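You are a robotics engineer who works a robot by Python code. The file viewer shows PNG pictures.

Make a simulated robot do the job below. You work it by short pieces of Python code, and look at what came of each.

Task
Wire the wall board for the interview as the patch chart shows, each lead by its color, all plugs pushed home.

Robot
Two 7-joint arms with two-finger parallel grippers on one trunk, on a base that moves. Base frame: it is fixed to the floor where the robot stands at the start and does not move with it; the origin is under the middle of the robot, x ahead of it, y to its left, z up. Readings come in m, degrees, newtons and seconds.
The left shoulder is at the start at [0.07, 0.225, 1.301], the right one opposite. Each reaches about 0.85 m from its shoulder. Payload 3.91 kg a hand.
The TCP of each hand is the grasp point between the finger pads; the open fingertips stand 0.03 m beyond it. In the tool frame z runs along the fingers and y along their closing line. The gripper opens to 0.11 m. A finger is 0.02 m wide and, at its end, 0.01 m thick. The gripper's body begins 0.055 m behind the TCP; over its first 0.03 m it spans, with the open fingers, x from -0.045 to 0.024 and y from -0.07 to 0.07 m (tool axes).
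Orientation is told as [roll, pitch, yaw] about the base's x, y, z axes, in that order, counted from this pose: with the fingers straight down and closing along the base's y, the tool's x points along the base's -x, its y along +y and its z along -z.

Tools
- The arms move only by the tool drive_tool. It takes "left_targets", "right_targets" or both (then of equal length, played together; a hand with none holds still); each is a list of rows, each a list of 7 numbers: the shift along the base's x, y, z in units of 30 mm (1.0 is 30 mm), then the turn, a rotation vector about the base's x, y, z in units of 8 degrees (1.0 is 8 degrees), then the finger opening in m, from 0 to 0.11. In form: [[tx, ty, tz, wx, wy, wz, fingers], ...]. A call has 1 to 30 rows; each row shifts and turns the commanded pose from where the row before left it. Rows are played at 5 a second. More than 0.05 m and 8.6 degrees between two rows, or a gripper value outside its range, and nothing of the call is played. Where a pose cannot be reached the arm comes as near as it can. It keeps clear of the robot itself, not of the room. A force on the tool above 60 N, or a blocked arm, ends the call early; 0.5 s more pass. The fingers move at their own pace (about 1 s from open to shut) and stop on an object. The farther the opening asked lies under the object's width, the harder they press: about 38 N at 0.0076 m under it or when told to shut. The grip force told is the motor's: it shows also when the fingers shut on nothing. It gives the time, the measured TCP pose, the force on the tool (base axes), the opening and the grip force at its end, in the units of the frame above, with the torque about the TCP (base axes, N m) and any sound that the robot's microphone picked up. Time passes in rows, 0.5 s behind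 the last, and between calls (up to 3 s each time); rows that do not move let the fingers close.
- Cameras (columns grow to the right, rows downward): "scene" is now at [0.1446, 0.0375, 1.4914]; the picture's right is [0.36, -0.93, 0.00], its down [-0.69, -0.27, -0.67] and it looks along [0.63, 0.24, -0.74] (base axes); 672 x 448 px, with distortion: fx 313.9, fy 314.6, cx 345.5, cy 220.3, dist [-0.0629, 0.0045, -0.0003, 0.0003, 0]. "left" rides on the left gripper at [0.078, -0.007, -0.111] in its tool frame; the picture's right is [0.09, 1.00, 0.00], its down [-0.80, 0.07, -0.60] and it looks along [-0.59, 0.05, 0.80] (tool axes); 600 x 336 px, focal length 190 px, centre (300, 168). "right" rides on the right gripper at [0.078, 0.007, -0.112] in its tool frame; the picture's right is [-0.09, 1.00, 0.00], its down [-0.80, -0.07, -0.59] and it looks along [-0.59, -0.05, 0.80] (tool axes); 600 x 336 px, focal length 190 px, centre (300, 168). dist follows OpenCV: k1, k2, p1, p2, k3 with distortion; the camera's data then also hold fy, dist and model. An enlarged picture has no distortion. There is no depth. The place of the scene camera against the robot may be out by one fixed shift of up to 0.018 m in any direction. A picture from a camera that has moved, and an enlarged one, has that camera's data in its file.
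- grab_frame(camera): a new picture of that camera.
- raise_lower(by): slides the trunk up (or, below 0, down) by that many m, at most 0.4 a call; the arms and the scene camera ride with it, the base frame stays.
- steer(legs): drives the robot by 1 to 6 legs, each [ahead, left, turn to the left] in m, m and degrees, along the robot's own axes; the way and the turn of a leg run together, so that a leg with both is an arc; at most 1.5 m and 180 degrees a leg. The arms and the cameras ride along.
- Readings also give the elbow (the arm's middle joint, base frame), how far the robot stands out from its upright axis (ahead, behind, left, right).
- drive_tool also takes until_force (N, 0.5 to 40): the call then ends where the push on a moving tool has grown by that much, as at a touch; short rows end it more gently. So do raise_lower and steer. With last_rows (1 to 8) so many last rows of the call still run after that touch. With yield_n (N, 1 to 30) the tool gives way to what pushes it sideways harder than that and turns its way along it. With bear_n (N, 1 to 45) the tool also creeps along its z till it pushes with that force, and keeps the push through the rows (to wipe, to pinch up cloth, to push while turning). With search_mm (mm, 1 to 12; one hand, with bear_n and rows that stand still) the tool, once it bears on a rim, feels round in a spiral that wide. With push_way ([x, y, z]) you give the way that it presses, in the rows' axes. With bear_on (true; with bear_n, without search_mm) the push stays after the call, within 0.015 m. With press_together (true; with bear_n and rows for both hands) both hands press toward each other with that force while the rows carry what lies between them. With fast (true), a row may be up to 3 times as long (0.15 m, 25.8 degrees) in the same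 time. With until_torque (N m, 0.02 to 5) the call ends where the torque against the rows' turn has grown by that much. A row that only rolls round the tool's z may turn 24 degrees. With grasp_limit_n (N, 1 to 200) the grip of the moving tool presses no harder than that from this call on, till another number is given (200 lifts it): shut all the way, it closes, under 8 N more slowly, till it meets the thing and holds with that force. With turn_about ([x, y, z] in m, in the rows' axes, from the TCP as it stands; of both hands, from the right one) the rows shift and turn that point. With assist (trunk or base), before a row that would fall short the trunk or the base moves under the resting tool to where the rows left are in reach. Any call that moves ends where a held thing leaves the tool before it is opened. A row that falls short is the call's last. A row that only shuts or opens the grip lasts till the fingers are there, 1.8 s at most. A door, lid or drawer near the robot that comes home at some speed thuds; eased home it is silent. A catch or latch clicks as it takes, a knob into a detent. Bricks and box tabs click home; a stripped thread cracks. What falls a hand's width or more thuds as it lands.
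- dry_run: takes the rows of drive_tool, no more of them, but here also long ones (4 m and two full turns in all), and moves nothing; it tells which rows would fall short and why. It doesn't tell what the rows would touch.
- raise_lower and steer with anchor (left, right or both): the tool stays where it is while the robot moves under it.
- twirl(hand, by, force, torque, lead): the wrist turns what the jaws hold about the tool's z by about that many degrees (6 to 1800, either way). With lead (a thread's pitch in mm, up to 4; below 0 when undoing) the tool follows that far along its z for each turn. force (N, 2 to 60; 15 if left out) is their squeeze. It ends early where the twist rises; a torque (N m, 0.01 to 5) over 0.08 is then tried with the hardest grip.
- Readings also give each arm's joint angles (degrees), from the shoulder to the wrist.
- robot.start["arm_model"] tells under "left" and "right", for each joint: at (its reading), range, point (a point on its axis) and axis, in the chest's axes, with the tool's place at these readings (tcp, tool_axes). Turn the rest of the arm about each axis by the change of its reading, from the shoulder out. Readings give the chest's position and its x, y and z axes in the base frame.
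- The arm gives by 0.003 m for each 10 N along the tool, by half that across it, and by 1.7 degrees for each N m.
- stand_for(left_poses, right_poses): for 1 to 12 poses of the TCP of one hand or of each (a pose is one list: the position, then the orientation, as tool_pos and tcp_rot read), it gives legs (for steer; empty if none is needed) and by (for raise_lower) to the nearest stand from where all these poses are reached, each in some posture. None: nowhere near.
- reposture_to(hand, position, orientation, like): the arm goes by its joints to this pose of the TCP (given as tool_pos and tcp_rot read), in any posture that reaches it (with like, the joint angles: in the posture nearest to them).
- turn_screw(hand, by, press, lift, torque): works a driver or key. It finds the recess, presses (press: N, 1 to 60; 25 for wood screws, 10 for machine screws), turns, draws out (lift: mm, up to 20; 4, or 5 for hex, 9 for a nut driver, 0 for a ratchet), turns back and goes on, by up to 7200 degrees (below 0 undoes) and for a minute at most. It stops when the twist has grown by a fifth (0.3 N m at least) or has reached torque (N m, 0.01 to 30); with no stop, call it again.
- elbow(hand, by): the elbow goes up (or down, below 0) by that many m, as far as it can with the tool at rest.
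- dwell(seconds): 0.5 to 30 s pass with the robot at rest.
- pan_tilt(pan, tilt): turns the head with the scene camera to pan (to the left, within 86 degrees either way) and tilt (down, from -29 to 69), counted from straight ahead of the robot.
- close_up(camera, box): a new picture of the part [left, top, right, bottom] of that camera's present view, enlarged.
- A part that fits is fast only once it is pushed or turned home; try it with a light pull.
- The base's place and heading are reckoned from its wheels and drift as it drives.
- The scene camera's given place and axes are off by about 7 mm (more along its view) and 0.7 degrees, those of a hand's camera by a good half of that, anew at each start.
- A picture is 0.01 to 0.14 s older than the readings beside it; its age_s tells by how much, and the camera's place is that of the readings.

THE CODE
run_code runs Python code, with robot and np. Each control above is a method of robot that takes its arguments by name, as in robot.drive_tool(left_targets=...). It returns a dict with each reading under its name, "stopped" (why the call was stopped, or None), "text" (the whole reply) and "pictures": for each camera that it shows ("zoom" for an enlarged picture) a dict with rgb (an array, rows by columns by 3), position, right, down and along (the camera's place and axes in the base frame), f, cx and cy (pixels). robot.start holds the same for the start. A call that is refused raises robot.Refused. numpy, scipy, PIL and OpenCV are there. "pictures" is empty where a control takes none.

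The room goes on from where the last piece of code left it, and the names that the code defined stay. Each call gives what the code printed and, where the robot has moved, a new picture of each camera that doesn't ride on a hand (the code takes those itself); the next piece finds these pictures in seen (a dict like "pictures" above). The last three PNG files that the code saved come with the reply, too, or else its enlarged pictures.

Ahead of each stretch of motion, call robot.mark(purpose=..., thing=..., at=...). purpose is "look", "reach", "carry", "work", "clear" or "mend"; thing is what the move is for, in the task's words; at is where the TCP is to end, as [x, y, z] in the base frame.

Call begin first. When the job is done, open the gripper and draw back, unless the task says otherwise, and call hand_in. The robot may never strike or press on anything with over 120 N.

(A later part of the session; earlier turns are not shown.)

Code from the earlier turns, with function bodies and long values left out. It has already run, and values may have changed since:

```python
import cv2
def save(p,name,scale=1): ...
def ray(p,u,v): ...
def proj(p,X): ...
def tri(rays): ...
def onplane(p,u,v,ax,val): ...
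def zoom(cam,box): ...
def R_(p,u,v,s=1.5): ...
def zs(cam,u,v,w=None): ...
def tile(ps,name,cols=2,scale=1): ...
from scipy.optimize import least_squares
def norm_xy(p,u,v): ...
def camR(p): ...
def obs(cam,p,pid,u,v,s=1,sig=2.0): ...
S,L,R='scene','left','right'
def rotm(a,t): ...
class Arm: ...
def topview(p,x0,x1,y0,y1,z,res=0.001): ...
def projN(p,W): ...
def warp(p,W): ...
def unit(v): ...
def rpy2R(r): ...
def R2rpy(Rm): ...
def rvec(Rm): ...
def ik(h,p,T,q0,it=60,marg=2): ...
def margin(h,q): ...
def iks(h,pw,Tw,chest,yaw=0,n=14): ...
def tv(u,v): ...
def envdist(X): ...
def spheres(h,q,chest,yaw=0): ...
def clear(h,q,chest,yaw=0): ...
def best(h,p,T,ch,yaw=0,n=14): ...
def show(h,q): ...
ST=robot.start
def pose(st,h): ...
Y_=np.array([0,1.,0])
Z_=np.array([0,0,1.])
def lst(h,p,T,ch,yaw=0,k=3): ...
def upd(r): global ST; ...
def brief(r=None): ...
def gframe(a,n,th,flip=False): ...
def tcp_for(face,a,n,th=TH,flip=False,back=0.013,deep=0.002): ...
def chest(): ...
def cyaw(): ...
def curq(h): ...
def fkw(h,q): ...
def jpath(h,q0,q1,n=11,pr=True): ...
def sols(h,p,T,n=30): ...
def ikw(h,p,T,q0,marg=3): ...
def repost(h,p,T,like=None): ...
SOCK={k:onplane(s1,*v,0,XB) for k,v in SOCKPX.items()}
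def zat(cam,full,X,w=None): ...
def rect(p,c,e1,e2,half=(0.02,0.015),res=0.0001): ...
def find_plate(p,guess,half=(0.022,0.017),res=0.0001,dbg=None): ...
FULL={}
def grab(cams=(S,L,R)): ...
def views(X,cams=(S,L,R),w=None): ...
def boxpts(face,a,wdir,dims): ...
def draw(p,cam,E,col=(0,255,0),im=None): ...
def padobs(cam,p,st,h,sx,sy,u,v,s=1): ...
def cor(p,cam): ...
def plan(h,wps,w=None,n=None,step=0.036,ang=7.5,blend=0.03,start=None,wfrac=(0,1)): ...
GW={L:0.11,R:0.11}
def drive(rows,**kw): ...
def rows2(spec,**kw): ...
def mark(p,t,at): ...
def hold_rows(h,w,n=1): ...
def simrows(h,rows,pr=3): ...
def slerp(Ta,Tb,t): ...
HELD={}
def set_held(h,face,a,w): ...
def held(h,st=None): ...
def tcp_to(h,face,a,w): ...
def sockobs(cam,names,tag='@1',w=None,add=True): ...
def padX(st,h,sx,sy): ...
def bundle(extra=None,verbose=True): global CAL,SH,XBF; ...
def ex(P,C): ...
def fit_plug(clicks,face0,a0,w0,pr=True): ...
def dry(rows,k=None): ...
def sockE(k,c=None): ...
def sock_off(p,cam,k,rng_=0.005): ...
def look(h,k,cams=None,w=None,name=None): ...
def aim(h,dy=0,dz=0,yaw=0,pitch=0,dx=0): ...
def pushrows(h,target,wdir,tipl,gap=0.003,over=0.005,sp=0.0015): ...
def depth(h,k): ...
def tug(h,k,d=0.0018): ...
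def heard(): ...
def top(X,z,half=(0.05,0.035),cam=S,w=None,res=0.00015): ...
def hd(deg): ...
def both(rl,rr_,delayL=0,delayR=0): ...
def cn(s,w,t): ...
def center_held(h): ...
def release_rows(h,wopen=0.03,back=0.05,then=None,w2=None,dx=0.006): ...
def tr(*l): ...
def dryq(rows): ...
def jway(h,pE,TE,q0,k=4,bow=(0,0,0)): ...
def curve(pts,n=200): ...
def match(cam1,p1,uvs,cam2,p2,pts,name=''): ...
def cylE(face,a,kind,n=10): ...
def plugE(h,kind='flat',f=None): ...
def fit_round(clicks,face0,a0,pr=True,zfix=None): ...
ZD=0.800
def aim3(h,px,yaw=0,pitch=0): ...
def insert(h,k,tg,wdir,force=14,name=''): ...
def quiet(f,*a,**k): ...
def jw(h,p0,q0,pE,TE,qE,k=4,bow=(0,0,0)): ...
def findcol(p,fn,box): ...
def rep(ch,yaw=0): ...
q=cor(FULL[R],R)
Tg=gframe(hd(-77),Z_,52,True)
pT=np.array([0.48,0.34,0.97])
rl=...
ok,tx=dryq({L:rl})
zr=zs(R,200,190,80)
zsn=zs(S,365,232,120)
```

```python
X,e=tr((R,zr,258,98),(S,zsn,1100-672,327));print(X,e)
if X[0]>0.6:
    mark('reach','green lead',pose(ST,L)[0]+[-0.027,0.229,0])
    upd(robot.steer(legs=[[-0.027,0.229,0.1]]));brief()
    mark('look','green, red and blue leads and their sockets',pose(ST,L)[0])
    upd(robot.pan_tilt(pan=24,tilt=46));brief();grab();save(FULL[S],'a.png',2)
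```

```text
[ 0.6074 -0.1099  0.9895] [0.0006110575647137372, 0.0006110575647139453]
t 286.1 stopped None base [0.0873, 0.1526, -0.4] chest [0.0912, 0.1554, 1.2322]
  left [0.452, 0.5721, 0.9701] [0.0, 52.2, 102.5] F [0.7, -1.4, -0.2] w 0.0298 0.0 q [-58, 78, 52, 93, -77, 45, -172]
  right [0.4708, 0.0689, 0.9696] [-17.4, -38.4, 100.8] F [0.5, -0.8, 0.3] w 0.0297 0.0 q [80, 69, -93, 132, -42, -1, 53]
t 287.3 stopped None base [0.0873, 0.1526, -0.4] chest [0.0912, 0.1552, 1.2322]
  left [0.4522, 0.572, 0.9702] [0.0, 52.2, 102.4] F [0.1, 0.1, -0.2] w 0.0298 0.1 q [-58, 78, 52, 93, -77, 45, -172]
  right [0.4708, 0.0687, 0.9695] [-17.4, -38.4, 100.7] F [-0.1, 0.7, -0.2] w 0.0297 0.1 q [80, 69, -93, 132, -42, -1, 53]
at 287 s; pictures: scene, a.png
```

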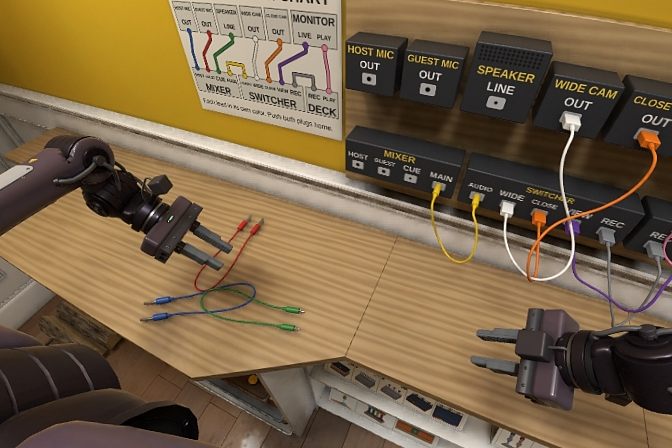

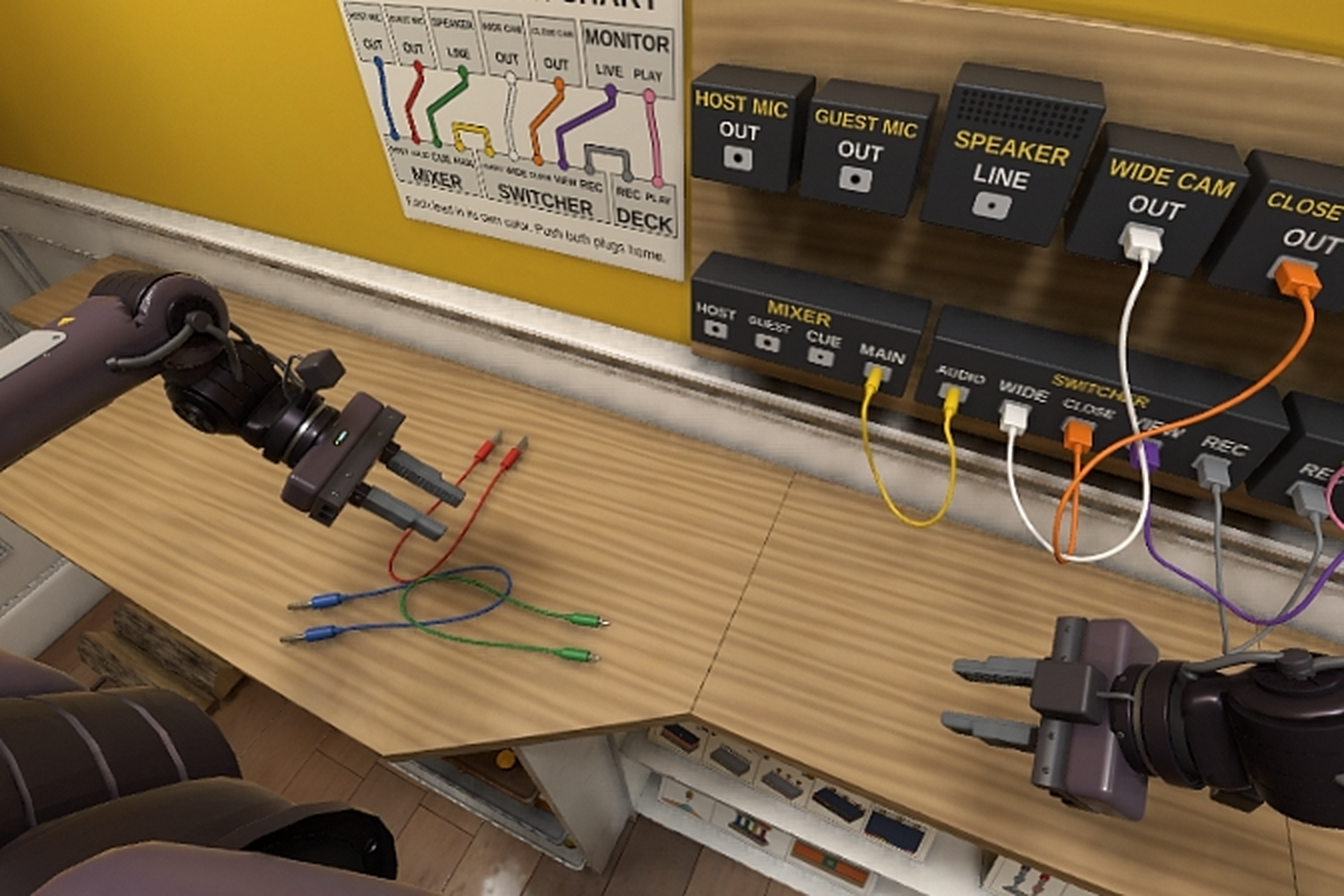

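```python
SOCK0={k:v.copy() for k,v in SOCK.items()}
ks=['hostmic','guestmic','spk','host','guest','cue'];obs=[];ims=[]
for k in ks:
    z=zat(S,FULL[S],SOCK[k],60);d,sc=sock_off(z,S,k,0.007);q=cor(z,S);obs.append((q,proj(q,SOCK[k]+d),k));print(k,(d*1e3).round(1),round(sc,2))
    ims.append(cv2.resize(draw(z,S,sockE(k,SOCK[k]+d),(255,0,255)),(448,299)))
c0=np.array([0.727,0.28,1.12])
def xf(x,P): return rotm(Z_,x[3])@(P-c0)+c0+x[:3]
def res(x): return np.r_[np.concatenate([proj(q,xf(x,SOCK0[k]))-uv for q,uv,k in obs]),x[2]/0.0007,x[3]/0.005]
s=least_squares(res,np.zeros(4),x_scale=[.001]*3+[.01]);print(s.x[:3]*1e3,np.degrees(s.x[3]),s.fun.round(1))
tile(ims,'a.png',3)
zc=zoom(S,[185,265,275,325]);zd=zoom(S,[255,290,321,334]);ze=zoom(S,[125,285,191,329]);zf=zoom(S,[215,205,281,249]);tile([zc,zd,ze,zf],'b.png')
```

```text
hostmic [ 0.   0.6 -0.9] 0.68
guestmic [ 0.   0.5 -1. ] 0.67
spk [ 0.  0. -1.] 0.64
host [ 0.   0.3 -1.4] 0.66
guest [ 0.   0.3 -1.6] 0.66
cue [ 0.   0.2 -1.6] 0.65
[-1.5683  0.0312 -0.3659] -0.10606648431723369 [ 0.5  0.4  1.2  0.   0.3  0.5 -1.3  0.  -0.6 -0.8 -0.6 -0.5 -0.5 -0.4]
at 287 s; pictures: a.png, b.png
```

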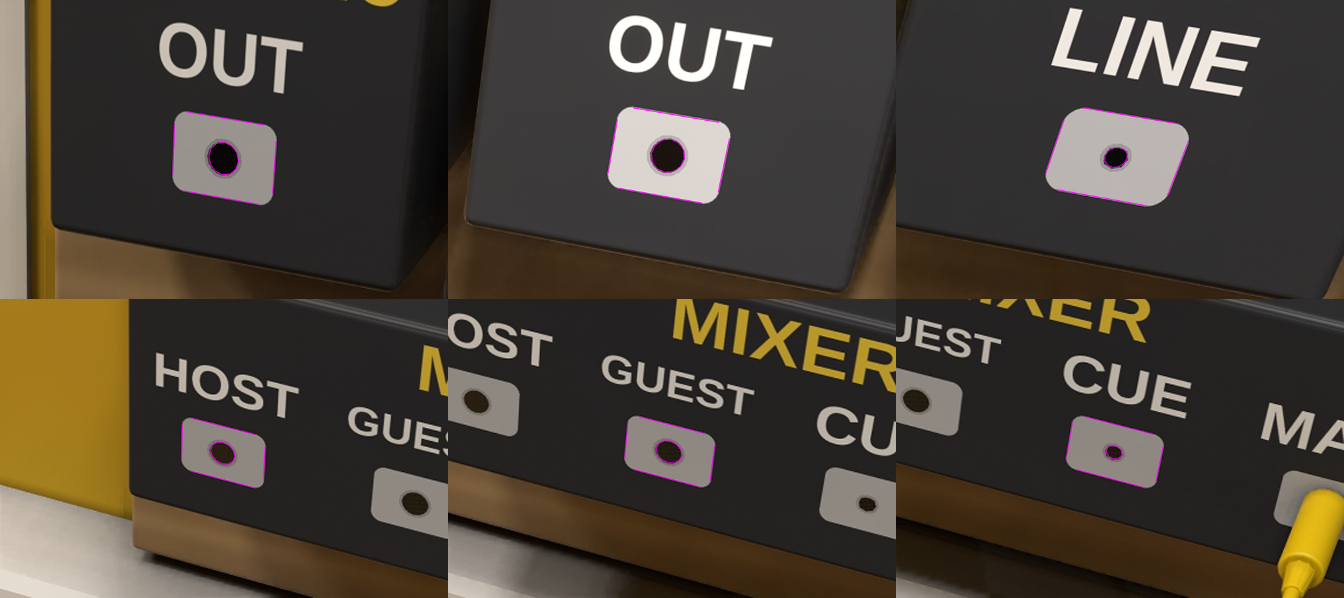

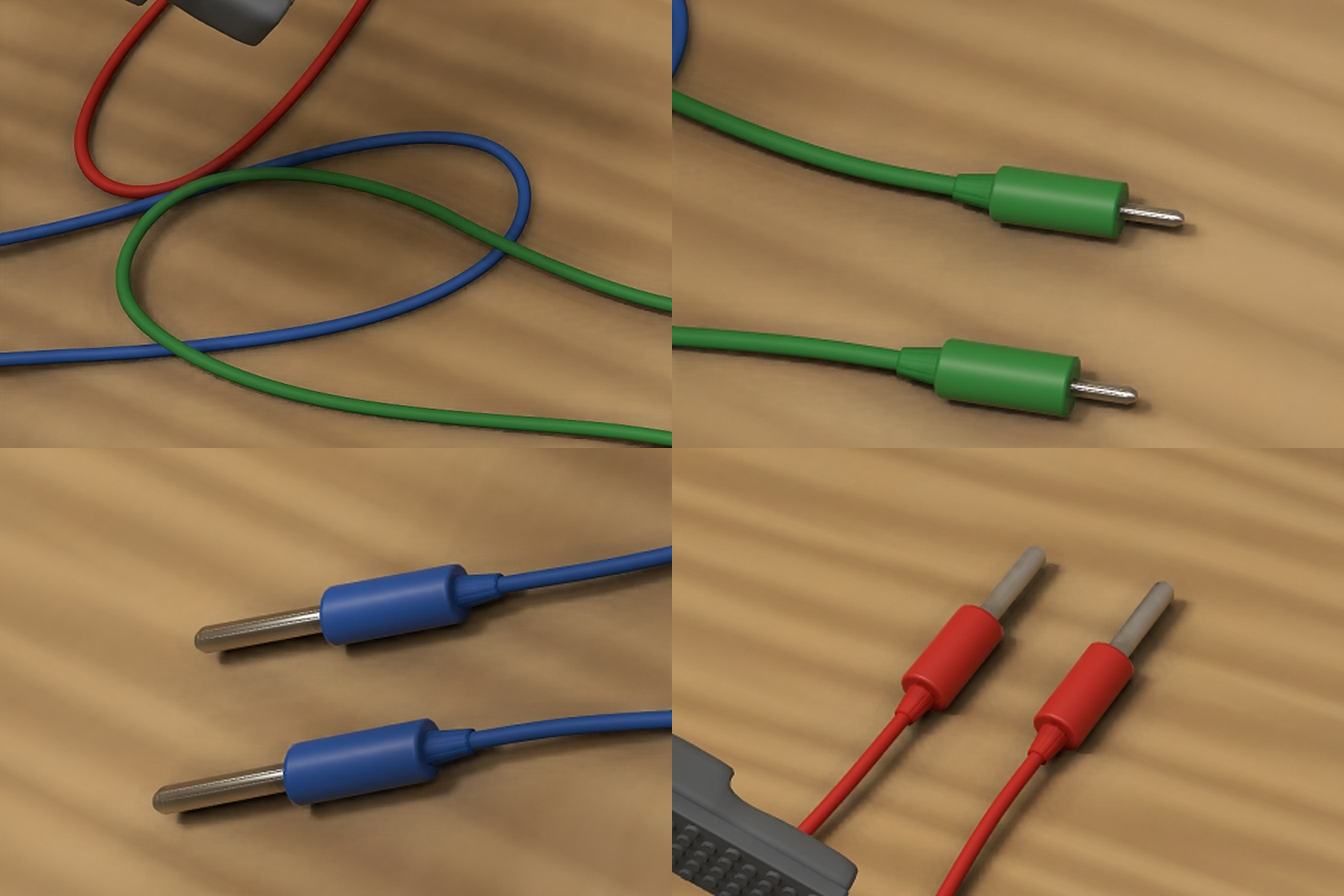

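```python
for k in SOCK: SOCK[k]=xf(s.x,SOCK0[k])
def desk_plug(z,rear,face,tip,r):
    q=cor(z,S);P=[onplane(q,*uv,2,ZD+r) for uv in (rear,face,tip)];a=unit(P[2]-P[0])
    print('face',P[1].round(4),'heading',round(np.degrees(np.arctan2(a[1],a[0])),1),'body',round(np.linalg.norm(P[1]-P[0])*1e3,1),'pin',round(np.linalg.norm(P[2]-P[1])*1e3,1));return P[1],a
G1=desk_plug(zd,(997-672,194),(1121-672,212),(1185-672,219),0.006)
G2=desk_plug(zd,(941-672,369),(1073-672,387),(1138-672,397),0.006)
B1=desk_plug(ze,(459,593-448),(329,617-448),(195,641-448),0.0075)
B2=desk_plug(ze,(429,748-448),(294,775-448),(153,803-448),0.0075)
R1=desk_plug(zf,(923-672,694-448),(983-672,620-448),(1044-672,548-448),0.0075)
R2=desk_plug(zf,(1054-672,734-448),(1114-672,657-448),(1171-672,584-448),0.0075)
def clen(pts):
    q=cor(FULL[S],S);P=np.array([onplane(q,u/2,v/2,2,0.803) for u,v in curve(pts)]);return round(np.linalg.norm(np.diff(P,axis=0),axis=1).sum(),3)
print('green',clen([(600,622),(560,615),(510,600),(470,580),(430,577),(403,600),(420,626),(480,642),(540,650),(590,657)]))
print('blue',clen([(312,603),(360,595),(420,580),(480,567),(510,580),(495,605),(440,621),(380,627),(340,630),(305,636)]))
print('red',clen([(492,444),(470,470),(420,520),(390,560),(405,582),(445,560),(480,500),(505,467),(518,450)]))
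tile([draw(zd,S,cylE(*G1,'small')+cylE(*G2,'small')),draw(ze,S,cylE(*B1,'big')+cylE(*B2,'big')),draw(zf,S,cylE(*R1,'big')+cylE(*R2,'big'))],'a.png')
for G in (G1,G2):
    for th in (45,50,55):
        pG,TG=tcp_for(G[0],G[1],Z_,th,True,0.011,-0.003);q_,ok=ikw(L,pG,TG,curq(L));print(th,pG.round(3),ok,show(L,q_),[show(L,q) for q in sols(L,pG,TG,14)[:2]])
```

```text
face [0.4796 0.4228 0.806 ] heading -74.4 body 27.7 pin 14.1
face [0.4412 0.4124 0.806 ] heading -74.6 body 28.2 pin 13.9
face [0.3658 0.7253 0.8075] heading 126.1 body 28.7 pin 29.2
face [0.3335 0.7013 0.8075] heading 126.8 body 28.5 pin 29.4
face [0.6508 0.688  0.8075] heading 3.0 body 29.0 pin 29.8
face [0.6536 0.6473 0.8075] heading 3.0 body 29.6 pin 29.4
green 0.49
blue 0.478
red 0.49
45 [0.471 0.454 0.83 ] True [-62, 103, 12, 105, -10, 30, -136] m4 ['[48, 86, -87, 104, -29, 27, -146] m25', '[19, 85, -56, 103, -33, 27, -148] m23']
50 [0.47  0.456 0.828] False [-63, 112, 2, 102, 11, 35, -127] m3 ['[61, 85, -104, 101, -22, 34, -145] m26', '[49, 85, -91, 101, -24, 33, -146] m25']
55 [0.47  0.457 0.826] False [-63, 117, -8, 100, 30, 39, -119] m3 ['[50, 84, -96, 98, -18, 39, -146] m26', '[30, 84, -73, 98, -22, 39, -148] m24']
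45 [0.433 0.443 0.83 ] True [-55, 89, 12, 110, -26, 25, -147] m11 ['[-10, 91, -34, 111, -24, 25, -146] m25', '[15, 90, -58, 111, -24, 25, -147] m25']
50 [0.432 0.445 0.828] True [-52, 93, 3, 108, -16, 31, -145] m14 ['[51, 90, -98, 108, -20, 31, -147] m24', '[44, 90, -90, 108, -20, 31, -147] m24']
55 [0.432 0.447 0.826] True [-32, 83, -12, 104, -25, 35, -153] m19 ['[34, 89, -83, 105, -15, 37, -147] m24', '[20, 89, -69, 105, -15, 37, -148] m24']
at 287 s; pictures: a.png
```

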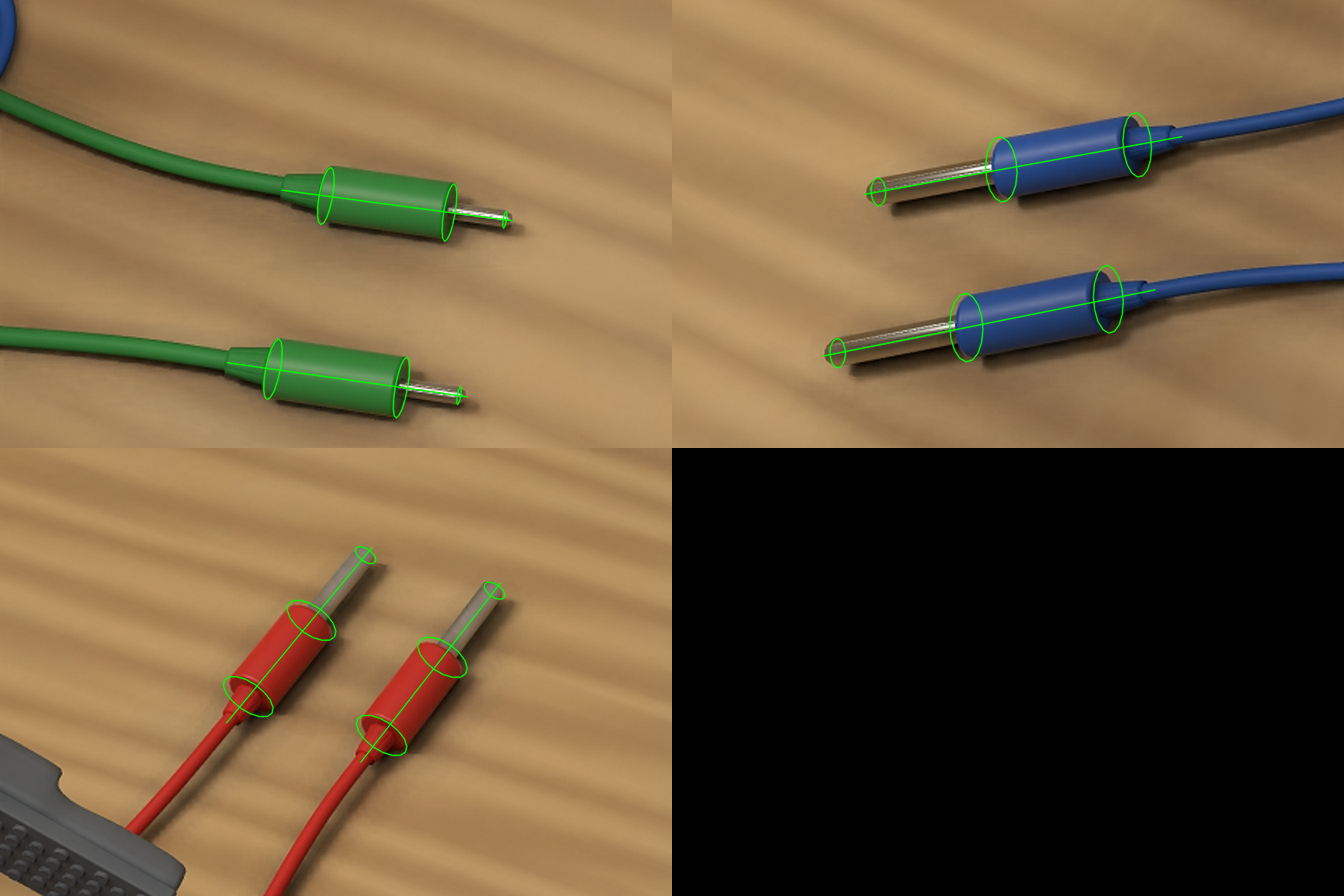

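```python
fP,aP=G1
pG,TG=tcp_for(fP,aP,Z_,50,True,0.011,-0.0028)
pPre=pG-0.03*TG[:,2]
rl=plan(L,[(pPre,TG)],0.028,step=0.028);ok,tx=dryq({L:rl+plan(L,[(pG,TG)],0.028,start=(pPre,TG))});print(ok,tx)
if ok:
    mark('reach','green plug',pPre);drive({L:rl});brief();grab();print(ST['left_elbow'])
    V=views(fP-0.008*aP,(S,L),w={S:66,L:110})
    tile([draw(V[c],c,cylE(fP,aP,'small')) for c in V]+[V[c] for c in V],'a.png')
```

```text
True every row is in reach
t 289.4 stopped None base [0.0873, 0.1526, -0.4] chest [0.0915, 0.155, 1.2291]
  left [0.4638, 0.4765, 0.8483] [0.2, 50.0, 105.8] F [-0.3, 0.4, -0.3] w 0.0274 0.0 q [-42, 90, 2, 103, -27, 36, -147]
  right [0.4705, 0.0686, 0.9698] [-17.4, -38.4, 100.7] F [0.1, 0.4, 0.1] w 0.0297 0.1 q [80, 70, -93, 133, -42, -1, 53]
  > left joints allow a turn about the tool's z of: [60.0, -340.0]
[0.1765, 0.6798, 1.2179]
at 289 s; pictures: scene, a.png
```

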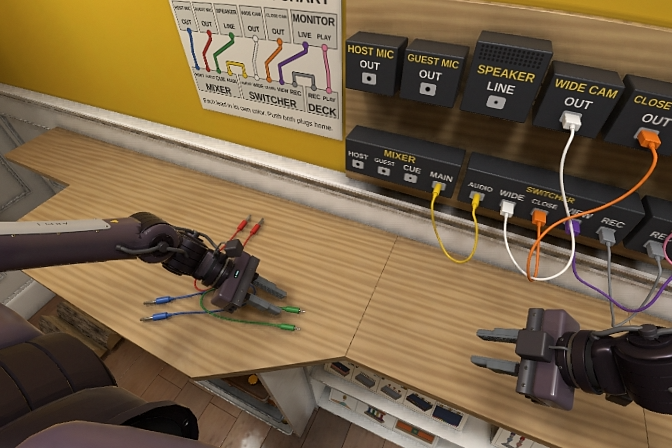

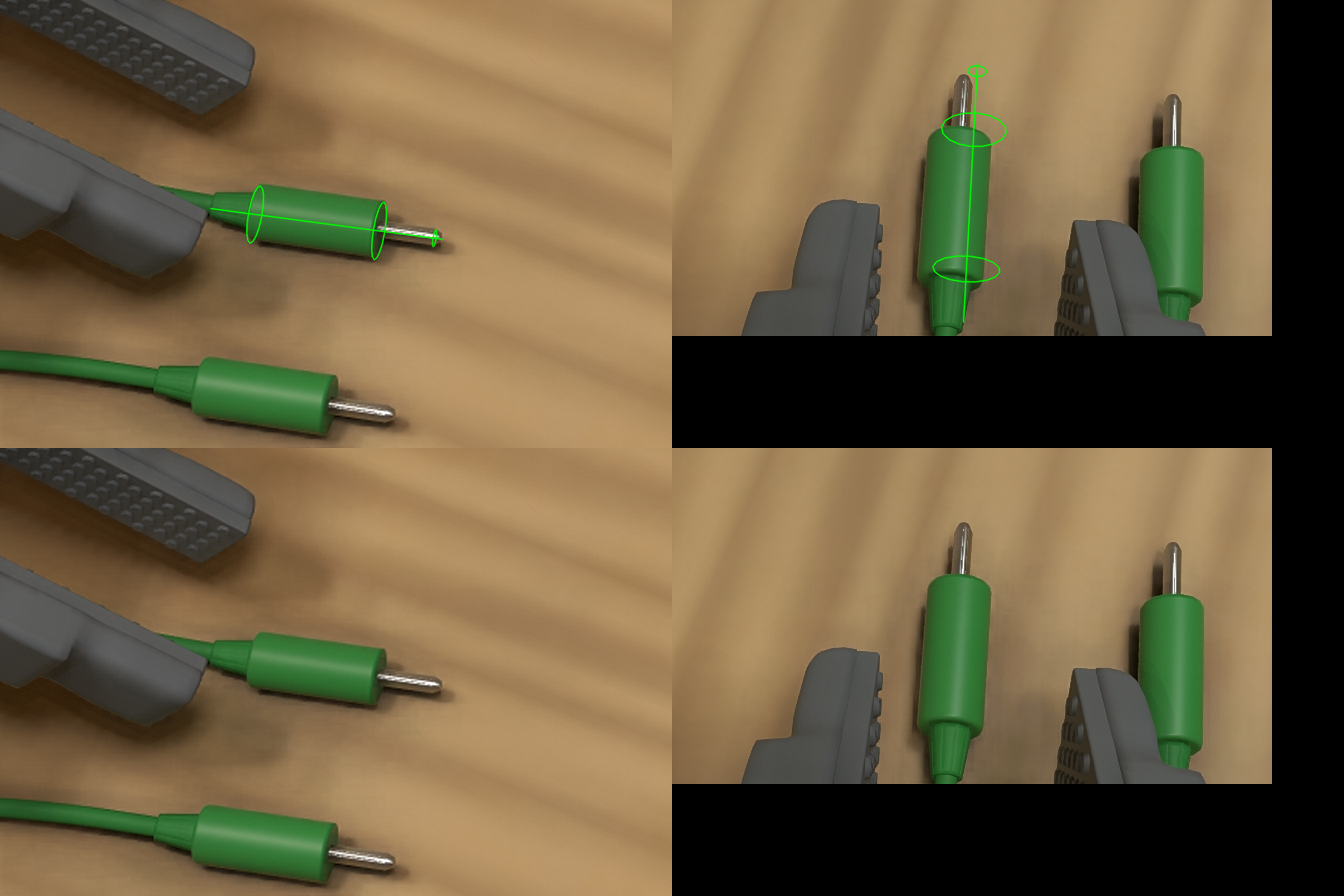

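```python
fa,aa=fit_round([(S,V[S],0.014,442,237),(S,V[S],0,379,230),(S,V[S],-0.0275,253,213),(L,V[L],0.014,964-672,74),(L,V[L],0,960-672,140),(L,V[L],-0.0275,950-672,276)],fP,aP)
# lateral place from the hand camera, on the desk plane
q=cor(V[L],L);fL=onplane(q,960-672,140,2,0.806);print(fL)
fG=np.r_[(fL[:2]+fa[:2])/2,0.806];aG=unit(aa*[1,1,0])
pG,TG=tcp_for(fG,aG,Z_,50,True,0.011,-0.0028)
mark('reach','green plug',pG)
drive({L:plan(L,[(pG,TG)],step=0.008)},until_force=5);print(ST['stopped'],ST['left_contact_force'])
drive({L:hold_rows(L,0.0,2)});set_held(L,fG,aG,Z_);center_held(L);print(HELD[L])
brief();grab()
V=views(fG-0.008*aG,(S,L),w={S:66,L:110})
tile([draw(V[c],c,plugE(L,'small')) for c in V]+[V[c] for c in V],'a.png')
```

```text
face [0.4814 0.424  0.8029] a [ 0.2657 -0.964  -0.0057] heading -74.6 rms px 1.6
[0.4813 0.4256 0.806 ]
None [-0.4, 0.1, -0.2]
(array([0.0065, 0.    , 0.0401]), array([0.6428, 0.    , 0.766 ]), array([ 0.7661, -0.    , -0.6428]))
t 292.2 stopped None base [0.0873, 0.1526, -0.4] chest [0.0922, 0.154, 1.2285]
  left [0.4733, 0.4589, 0.8268] [-0.4, 50.0, 105.3] F [0.7, 0.7, -0.9] w 0.0105 37.7 q [-63, 104, 9, 103, -2, 35, -135]
  right [0.4708, 0.0684, 0.9695] [-17.4, -38.4, 100.7] F [-0.3, 0.7, -0.3] w 0.0297 0.1 q [80, 70, -93, 133, -42, -1, 53]
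  > left joints allow a turn about the tool's z of: [50.0, -310.0]
at 292 s; pictures: scene, a.png
```

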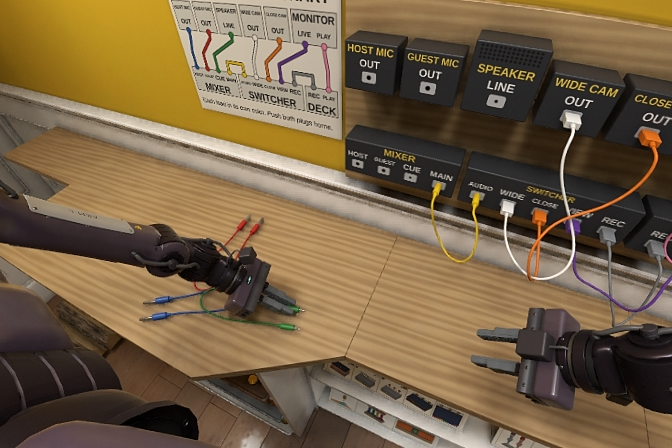

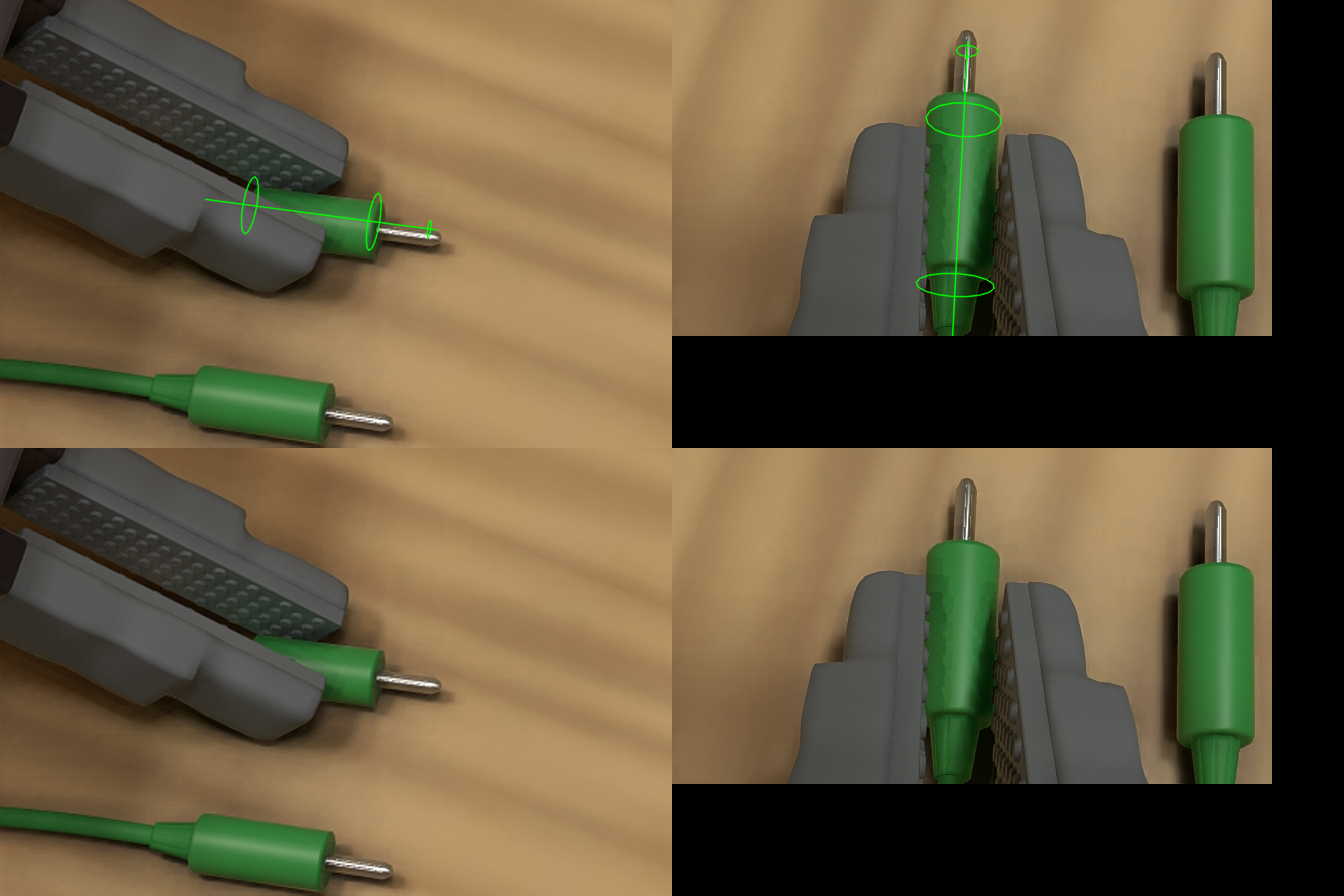

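```python
f_,a_,w_=held(L);set_held(L,f_+0.002*a_,a_,w_)
p0,T0=pose(ST,L)
pH,TH_=tcp_to(L,np.array([0.60,0.235,1.32]),hd(-25),Y_)
W=[(p0+np.array([0.0,-0.01,0.04]),T0),(np.array([0.51,0.38,1.05]),slerp(T0,TH_,0.4)),(pH,TH_)]
rl=plan(L,W,step=0.028)
print(len(rl));simrows(L,rl,4);ok,tx=dryq({L:rl});print(ok,tx)
if ok:
    mark('carry','green lead',pH);drive({L:rl});brief();print(heard())
```

```text
21
   0 True [0.473 0.456 0.838] [-59, 103, 8, 103, -5, 35, -135] m7 clear 0.051
   4 True [0.487 0.423 0.936] [-16, 99, -17, 112, -18, 41, -118] m31 clear 0.132
   8 True [0.508 0.384 1.039] [2, 101, -24, 117, -13, 48, -83] m26 clear 0.164
   12 True [0.532 0.343 1.139] [15, 96, -24, 121, -9, 46, -48] m23 clear 0.129
   16 True [0.556 0.302 1.24 ] [27, 82, -15, 123, -20, 35, -19] m21 clear 0.108
   20 True [0.575 0.269 1.32 ] [46, 67, -18, 122, -34, 20, 2] m21 clear 0.102
left least clearance [0.051 0.   ] least margin 7 end [46, 67, -18, 122, -34, 20, 2] m21
True every row is in reach
t 297.6 stopped None base [0.0873, 0.1526, -0.4] chest [0.0923, 0.1535, 1.2329]
  left [0.5762, 0.2687, 1.3211] [90.1, 0.0, -155.3] F [-0.1, -0.2, 0.6] w 0.0103 38.1 q [45, 67, -17, 123, -33, 20, 2]
  right [0.4728, 0.0689, 0.9699] [-17.4, -38.5, 100.7] F [-0.2, -0.1, -0.1] w 0.0297 0.1 q [79, 69, -93, 132, -42, -1, 53]
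  > left joints allow a turn about the tool's z of: [180.0, -180.0]
[]
at 298 s; pictures: scene
```

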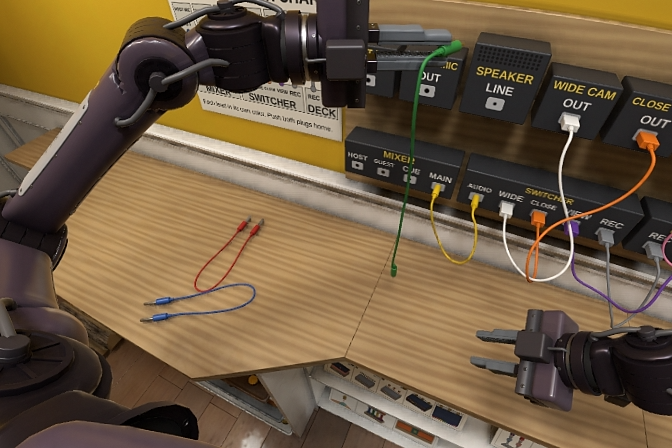

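```python
grab()
green=lambda r,g,b:(g>r+25)&(g>b+15)
u,v=findcol(FULL[S],green,[330,220,470,400]);print(u,v)
zS=zs(S,u,v,66);Xg=onplane(cor(FULL[S],S),u,v,2,0.90);print(Xg)
zR=zat(R,FULL[R],Xg,90)
tile([zS,zR,FULL[S],FULL[R]],'a.png')
```

```text
376.27777777777777 314.27777777777777
[0.4929 0.2573 0.9   ]
at 302 s; pictures: a.png
```

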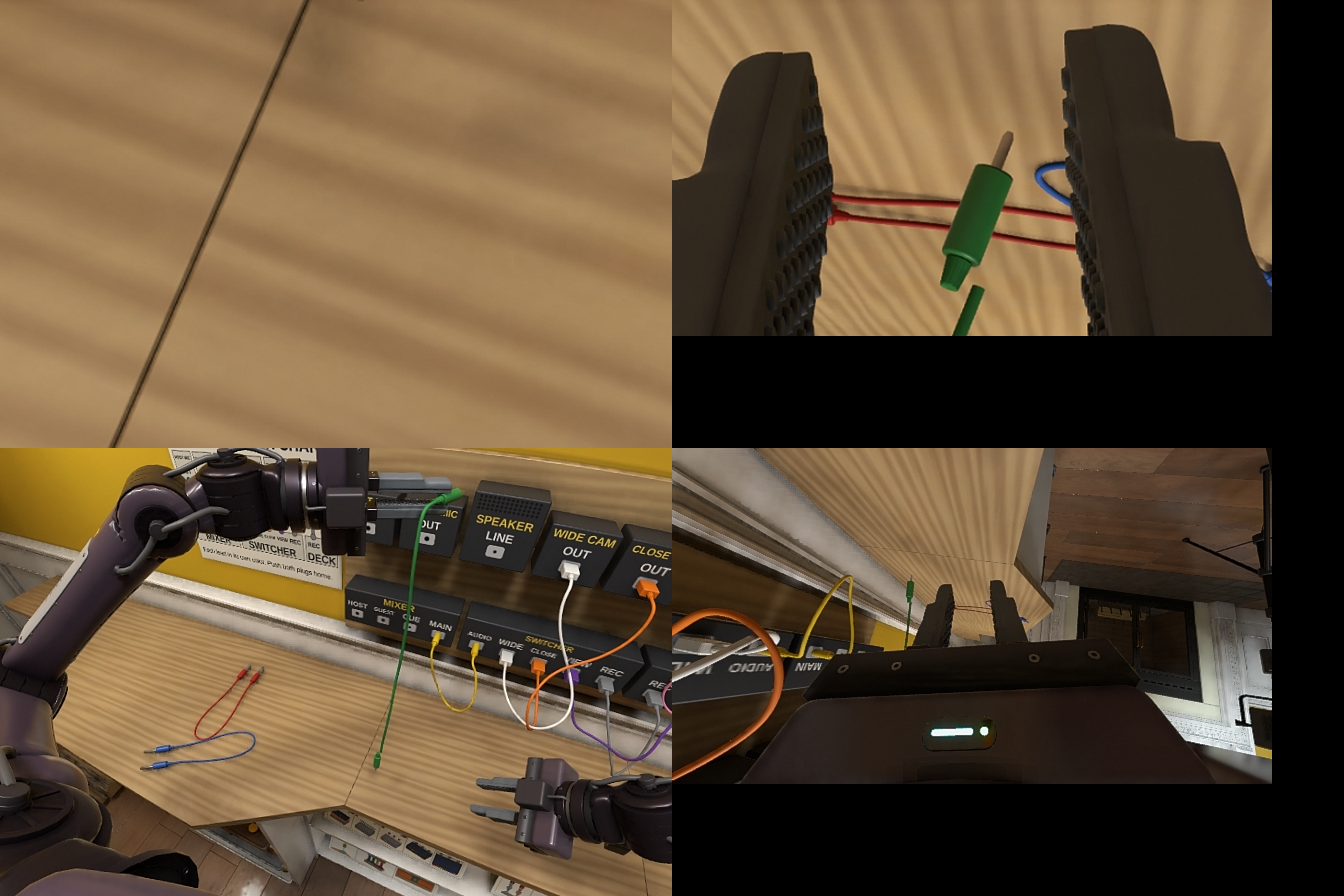

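```python
for i in range(10):
    grab((S,));print(np.round(findcol(FULL[S],green,[330,220,470,400]),1),end=' ')
r=robot.grab_frame(camera=S);print(r['text'][:300])
```

```text
[401.4 278.1] [388.6 278.8] [367.9 301.2] [369.8 313.1] [391.4 297.2] [400.  278.9] [389.6 278.9] [370.4 298.9] [368.5 311.3] [386.8 301.1] taken
at 308 s; pictures: none, as the robot has not moved
```

```python
upd(robot.dwell(seconds=20))
for i in range(7):
    grab((S,));print(np.round(findcol(FULL[S],green,[330,220,470,400]),1),end=' ')
```

```text
[383.6 294.1] [383.6 294.1] [383.5 294.1] [383.5 294.1] [383.6 294.1] [383.5 294.1] [383.6 294.1]
at 331 s; pictures: scene
```

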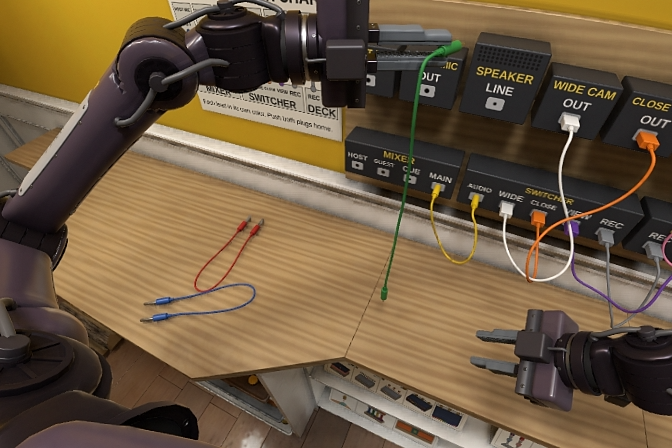

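```python
grab()
u,v=findcol(FULL[S],green,[330,220,470,400])
zS=zs(S,u,v,66);Xg=onplane(cor(FULL[S],S),u,v,2,0.90);print(Xg)
zR=zat(R,FULL[R],Xg,90)
tile([zS,zR,FULL[L],FULL[R]],'a.png')
```

```text
[0.5377 0.2588 0.9   ]
at 331 s; pictures: a.png
```

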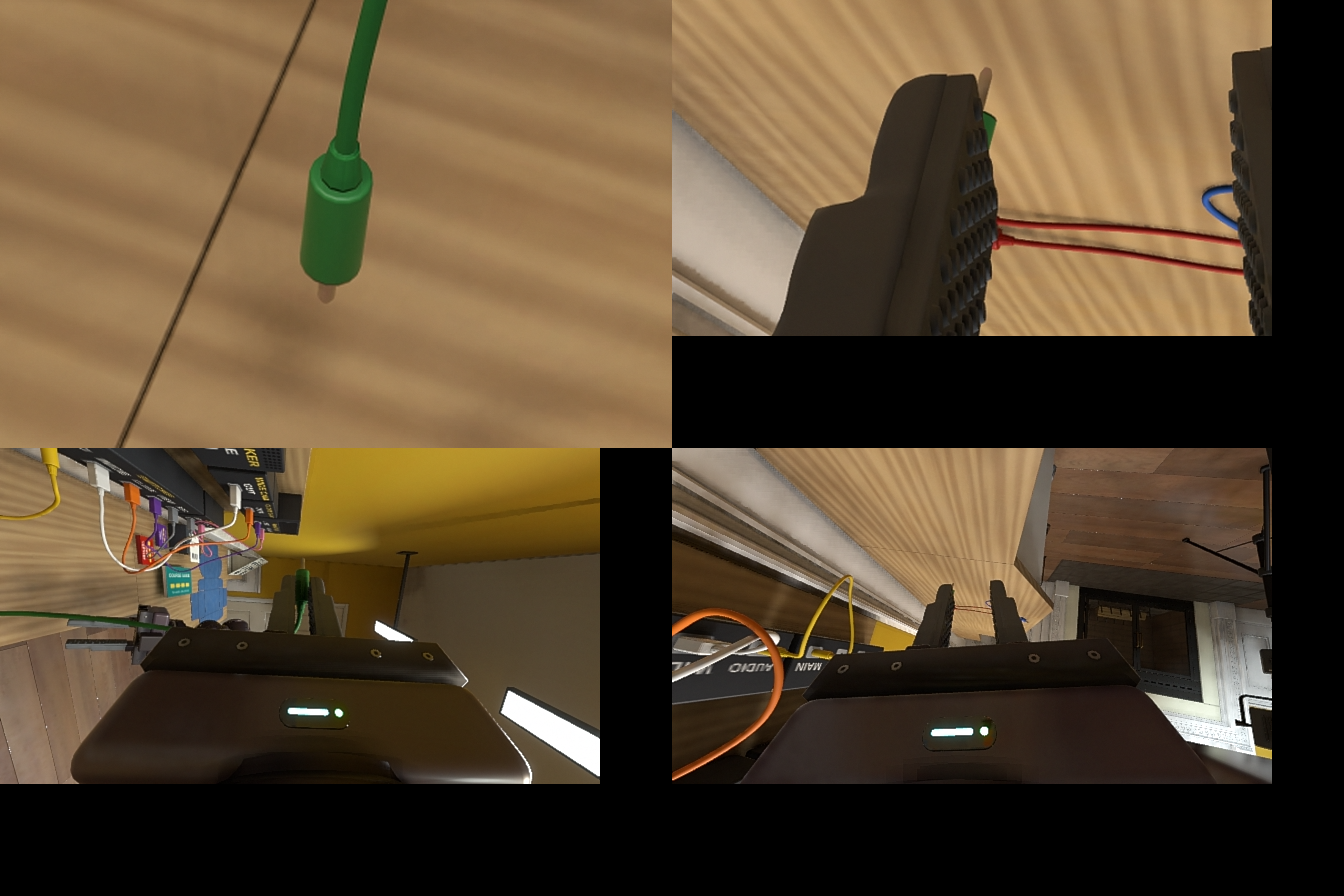

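```python
fD,aD=fit_round([(S,zS,0.014,326,301),(S,zS,0,331,260),(S,zS,-0.0275,341,182),(R,zR,0.014,316,66),(R,zR,0,308,115)],Xg,-Z_)
nD=hd(-108)
pG2,TG2=tcp_for(fD,aD,nD,52,True,0.0135,0.003);pPre=pG2+0.03*nD
print(pG2,[show(R,q) for q in sols(R,pG2,TG2)[:3]])
rr=plan(R,[(pPre,TG2)],0.034,step=0.028);ok,tx=dryq({R:rr});print(ok,tx)
if ok and abs(fD[2]-0.90)<0.025 and aD[2]<-0.95:
    mark('reach','second green plug',pPre);drive({R:rr});brief();grab()
    V=views(fD-0.008*aD,(S,R),w={S:66,R:120})
    tile([draw(V[c],c,cylE(fD,aD,'small')) for c in V]+[V[c] for c in V],'a.png')
```

```text
face [0.5391 0.2576 0.8848] a [-0.0157 -0.0282 -0.9995] heading -119.1 rms px 1.1
[0.5349 0.2439 0.9224] ['[77, 25, -94, 103, -46, -13, 87] m37', '[106, 14, -128, 105, -19, -3, 107] m18', '[50, 20, -62, 99, -67, -29, 71] m17']
True every row is in reach
t 333.8 stopped None base [0.0873, 0.1526, -0.4] chest [0.0931, 0.1546, 1.2288]
  left [0.5756, 0.2714, 1.3223] [90.2, 0.0, -155.3] F [-0.2, 0.4, -0.4] w 0.0106 37.9 q [46, 66, -17, 123, -34, 20, 2]
  right [0.5253, 0.2144, 0.9234] [0.6, -36.2, 72.0] F [0.7, -0.2, 0.2] w 0.0338 0.1 q [77, 32, -92, 110, -48, -14, 86]
  > right joints allow a turn about the tool's z of: [100.0, -290.0]
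at 334 s; pictures: scene, a.png
```

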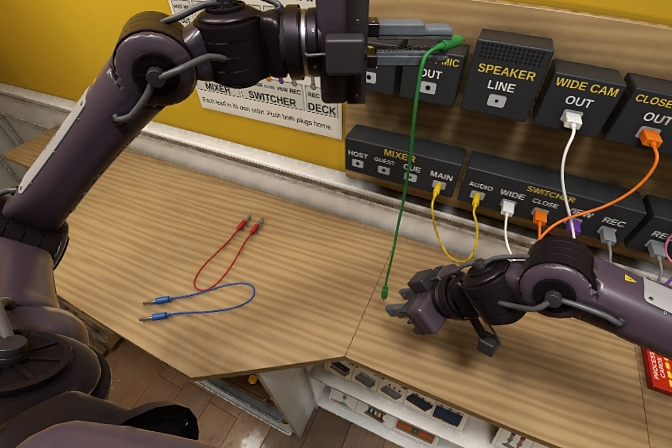

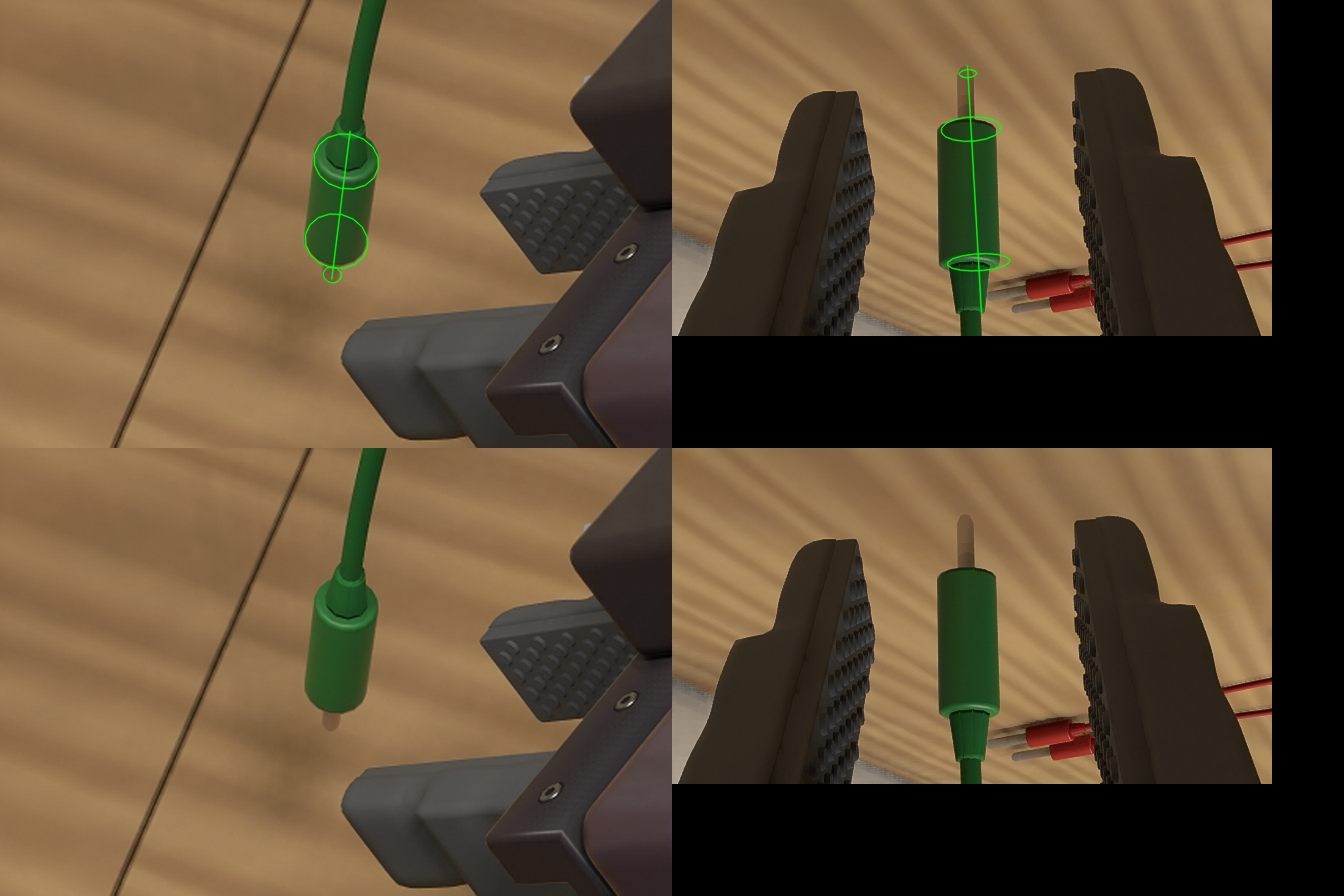

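```python
fD2,aD2=fit_round([(S,V[S],0.014,331,282),(S,V[S],0,336,239),(S,V[S],-0.0275,346,160),(R,V[R],0.014,965-672,66),(R,V[R],0,967-672,130),(R,V[R],-0.0275,969-672,263)],fD,aD)
pG2,TG2=tcp_for(fD2,aD2,nD,52,True,0.0135,0.0035)
mark('reach','second green plug',pG2);drive({R:plan(R,[(pG2,TG2)],step=0.008)+hold_rows(R,GW[R],1)})
grab();V0=views(fD2-0.008*aD2,(S,R),w={S:66,R:120})
tile([draw(V0[c],c,cylE(fD2,aD2,'small')) for c in V0],'a.png');brief()
```

```text
face [0.5396 0.2576 0.8845] a [-0.0417 -0.0278 -0.9987] heading -146.3 rms px 1.9
t 335.2 stopped None base [0.0873, 0.1526, -0.4] chest [0.0934, 0.1556, 1.2288]
  left [0.5757, 0.2719, 1.3222] [90.2, 0.0, -155.3] F [1.4, -0.3, -0.6] w 0.0106 38.5 q [46, 66, -17, 123, -34, 20, 2]
  right [0.536, 0.2461, 0.9222] [2.0, -35.5, 70.5] F [-0.3, -0.5, -0.3] w 0.0338 0.0 q [76, 25, -92, 103, -49, -13, 87]
  > right joints allow a turn about the tool's z of: [110.0, -290.0]
at 335 s; pictures: scene, a.png
```

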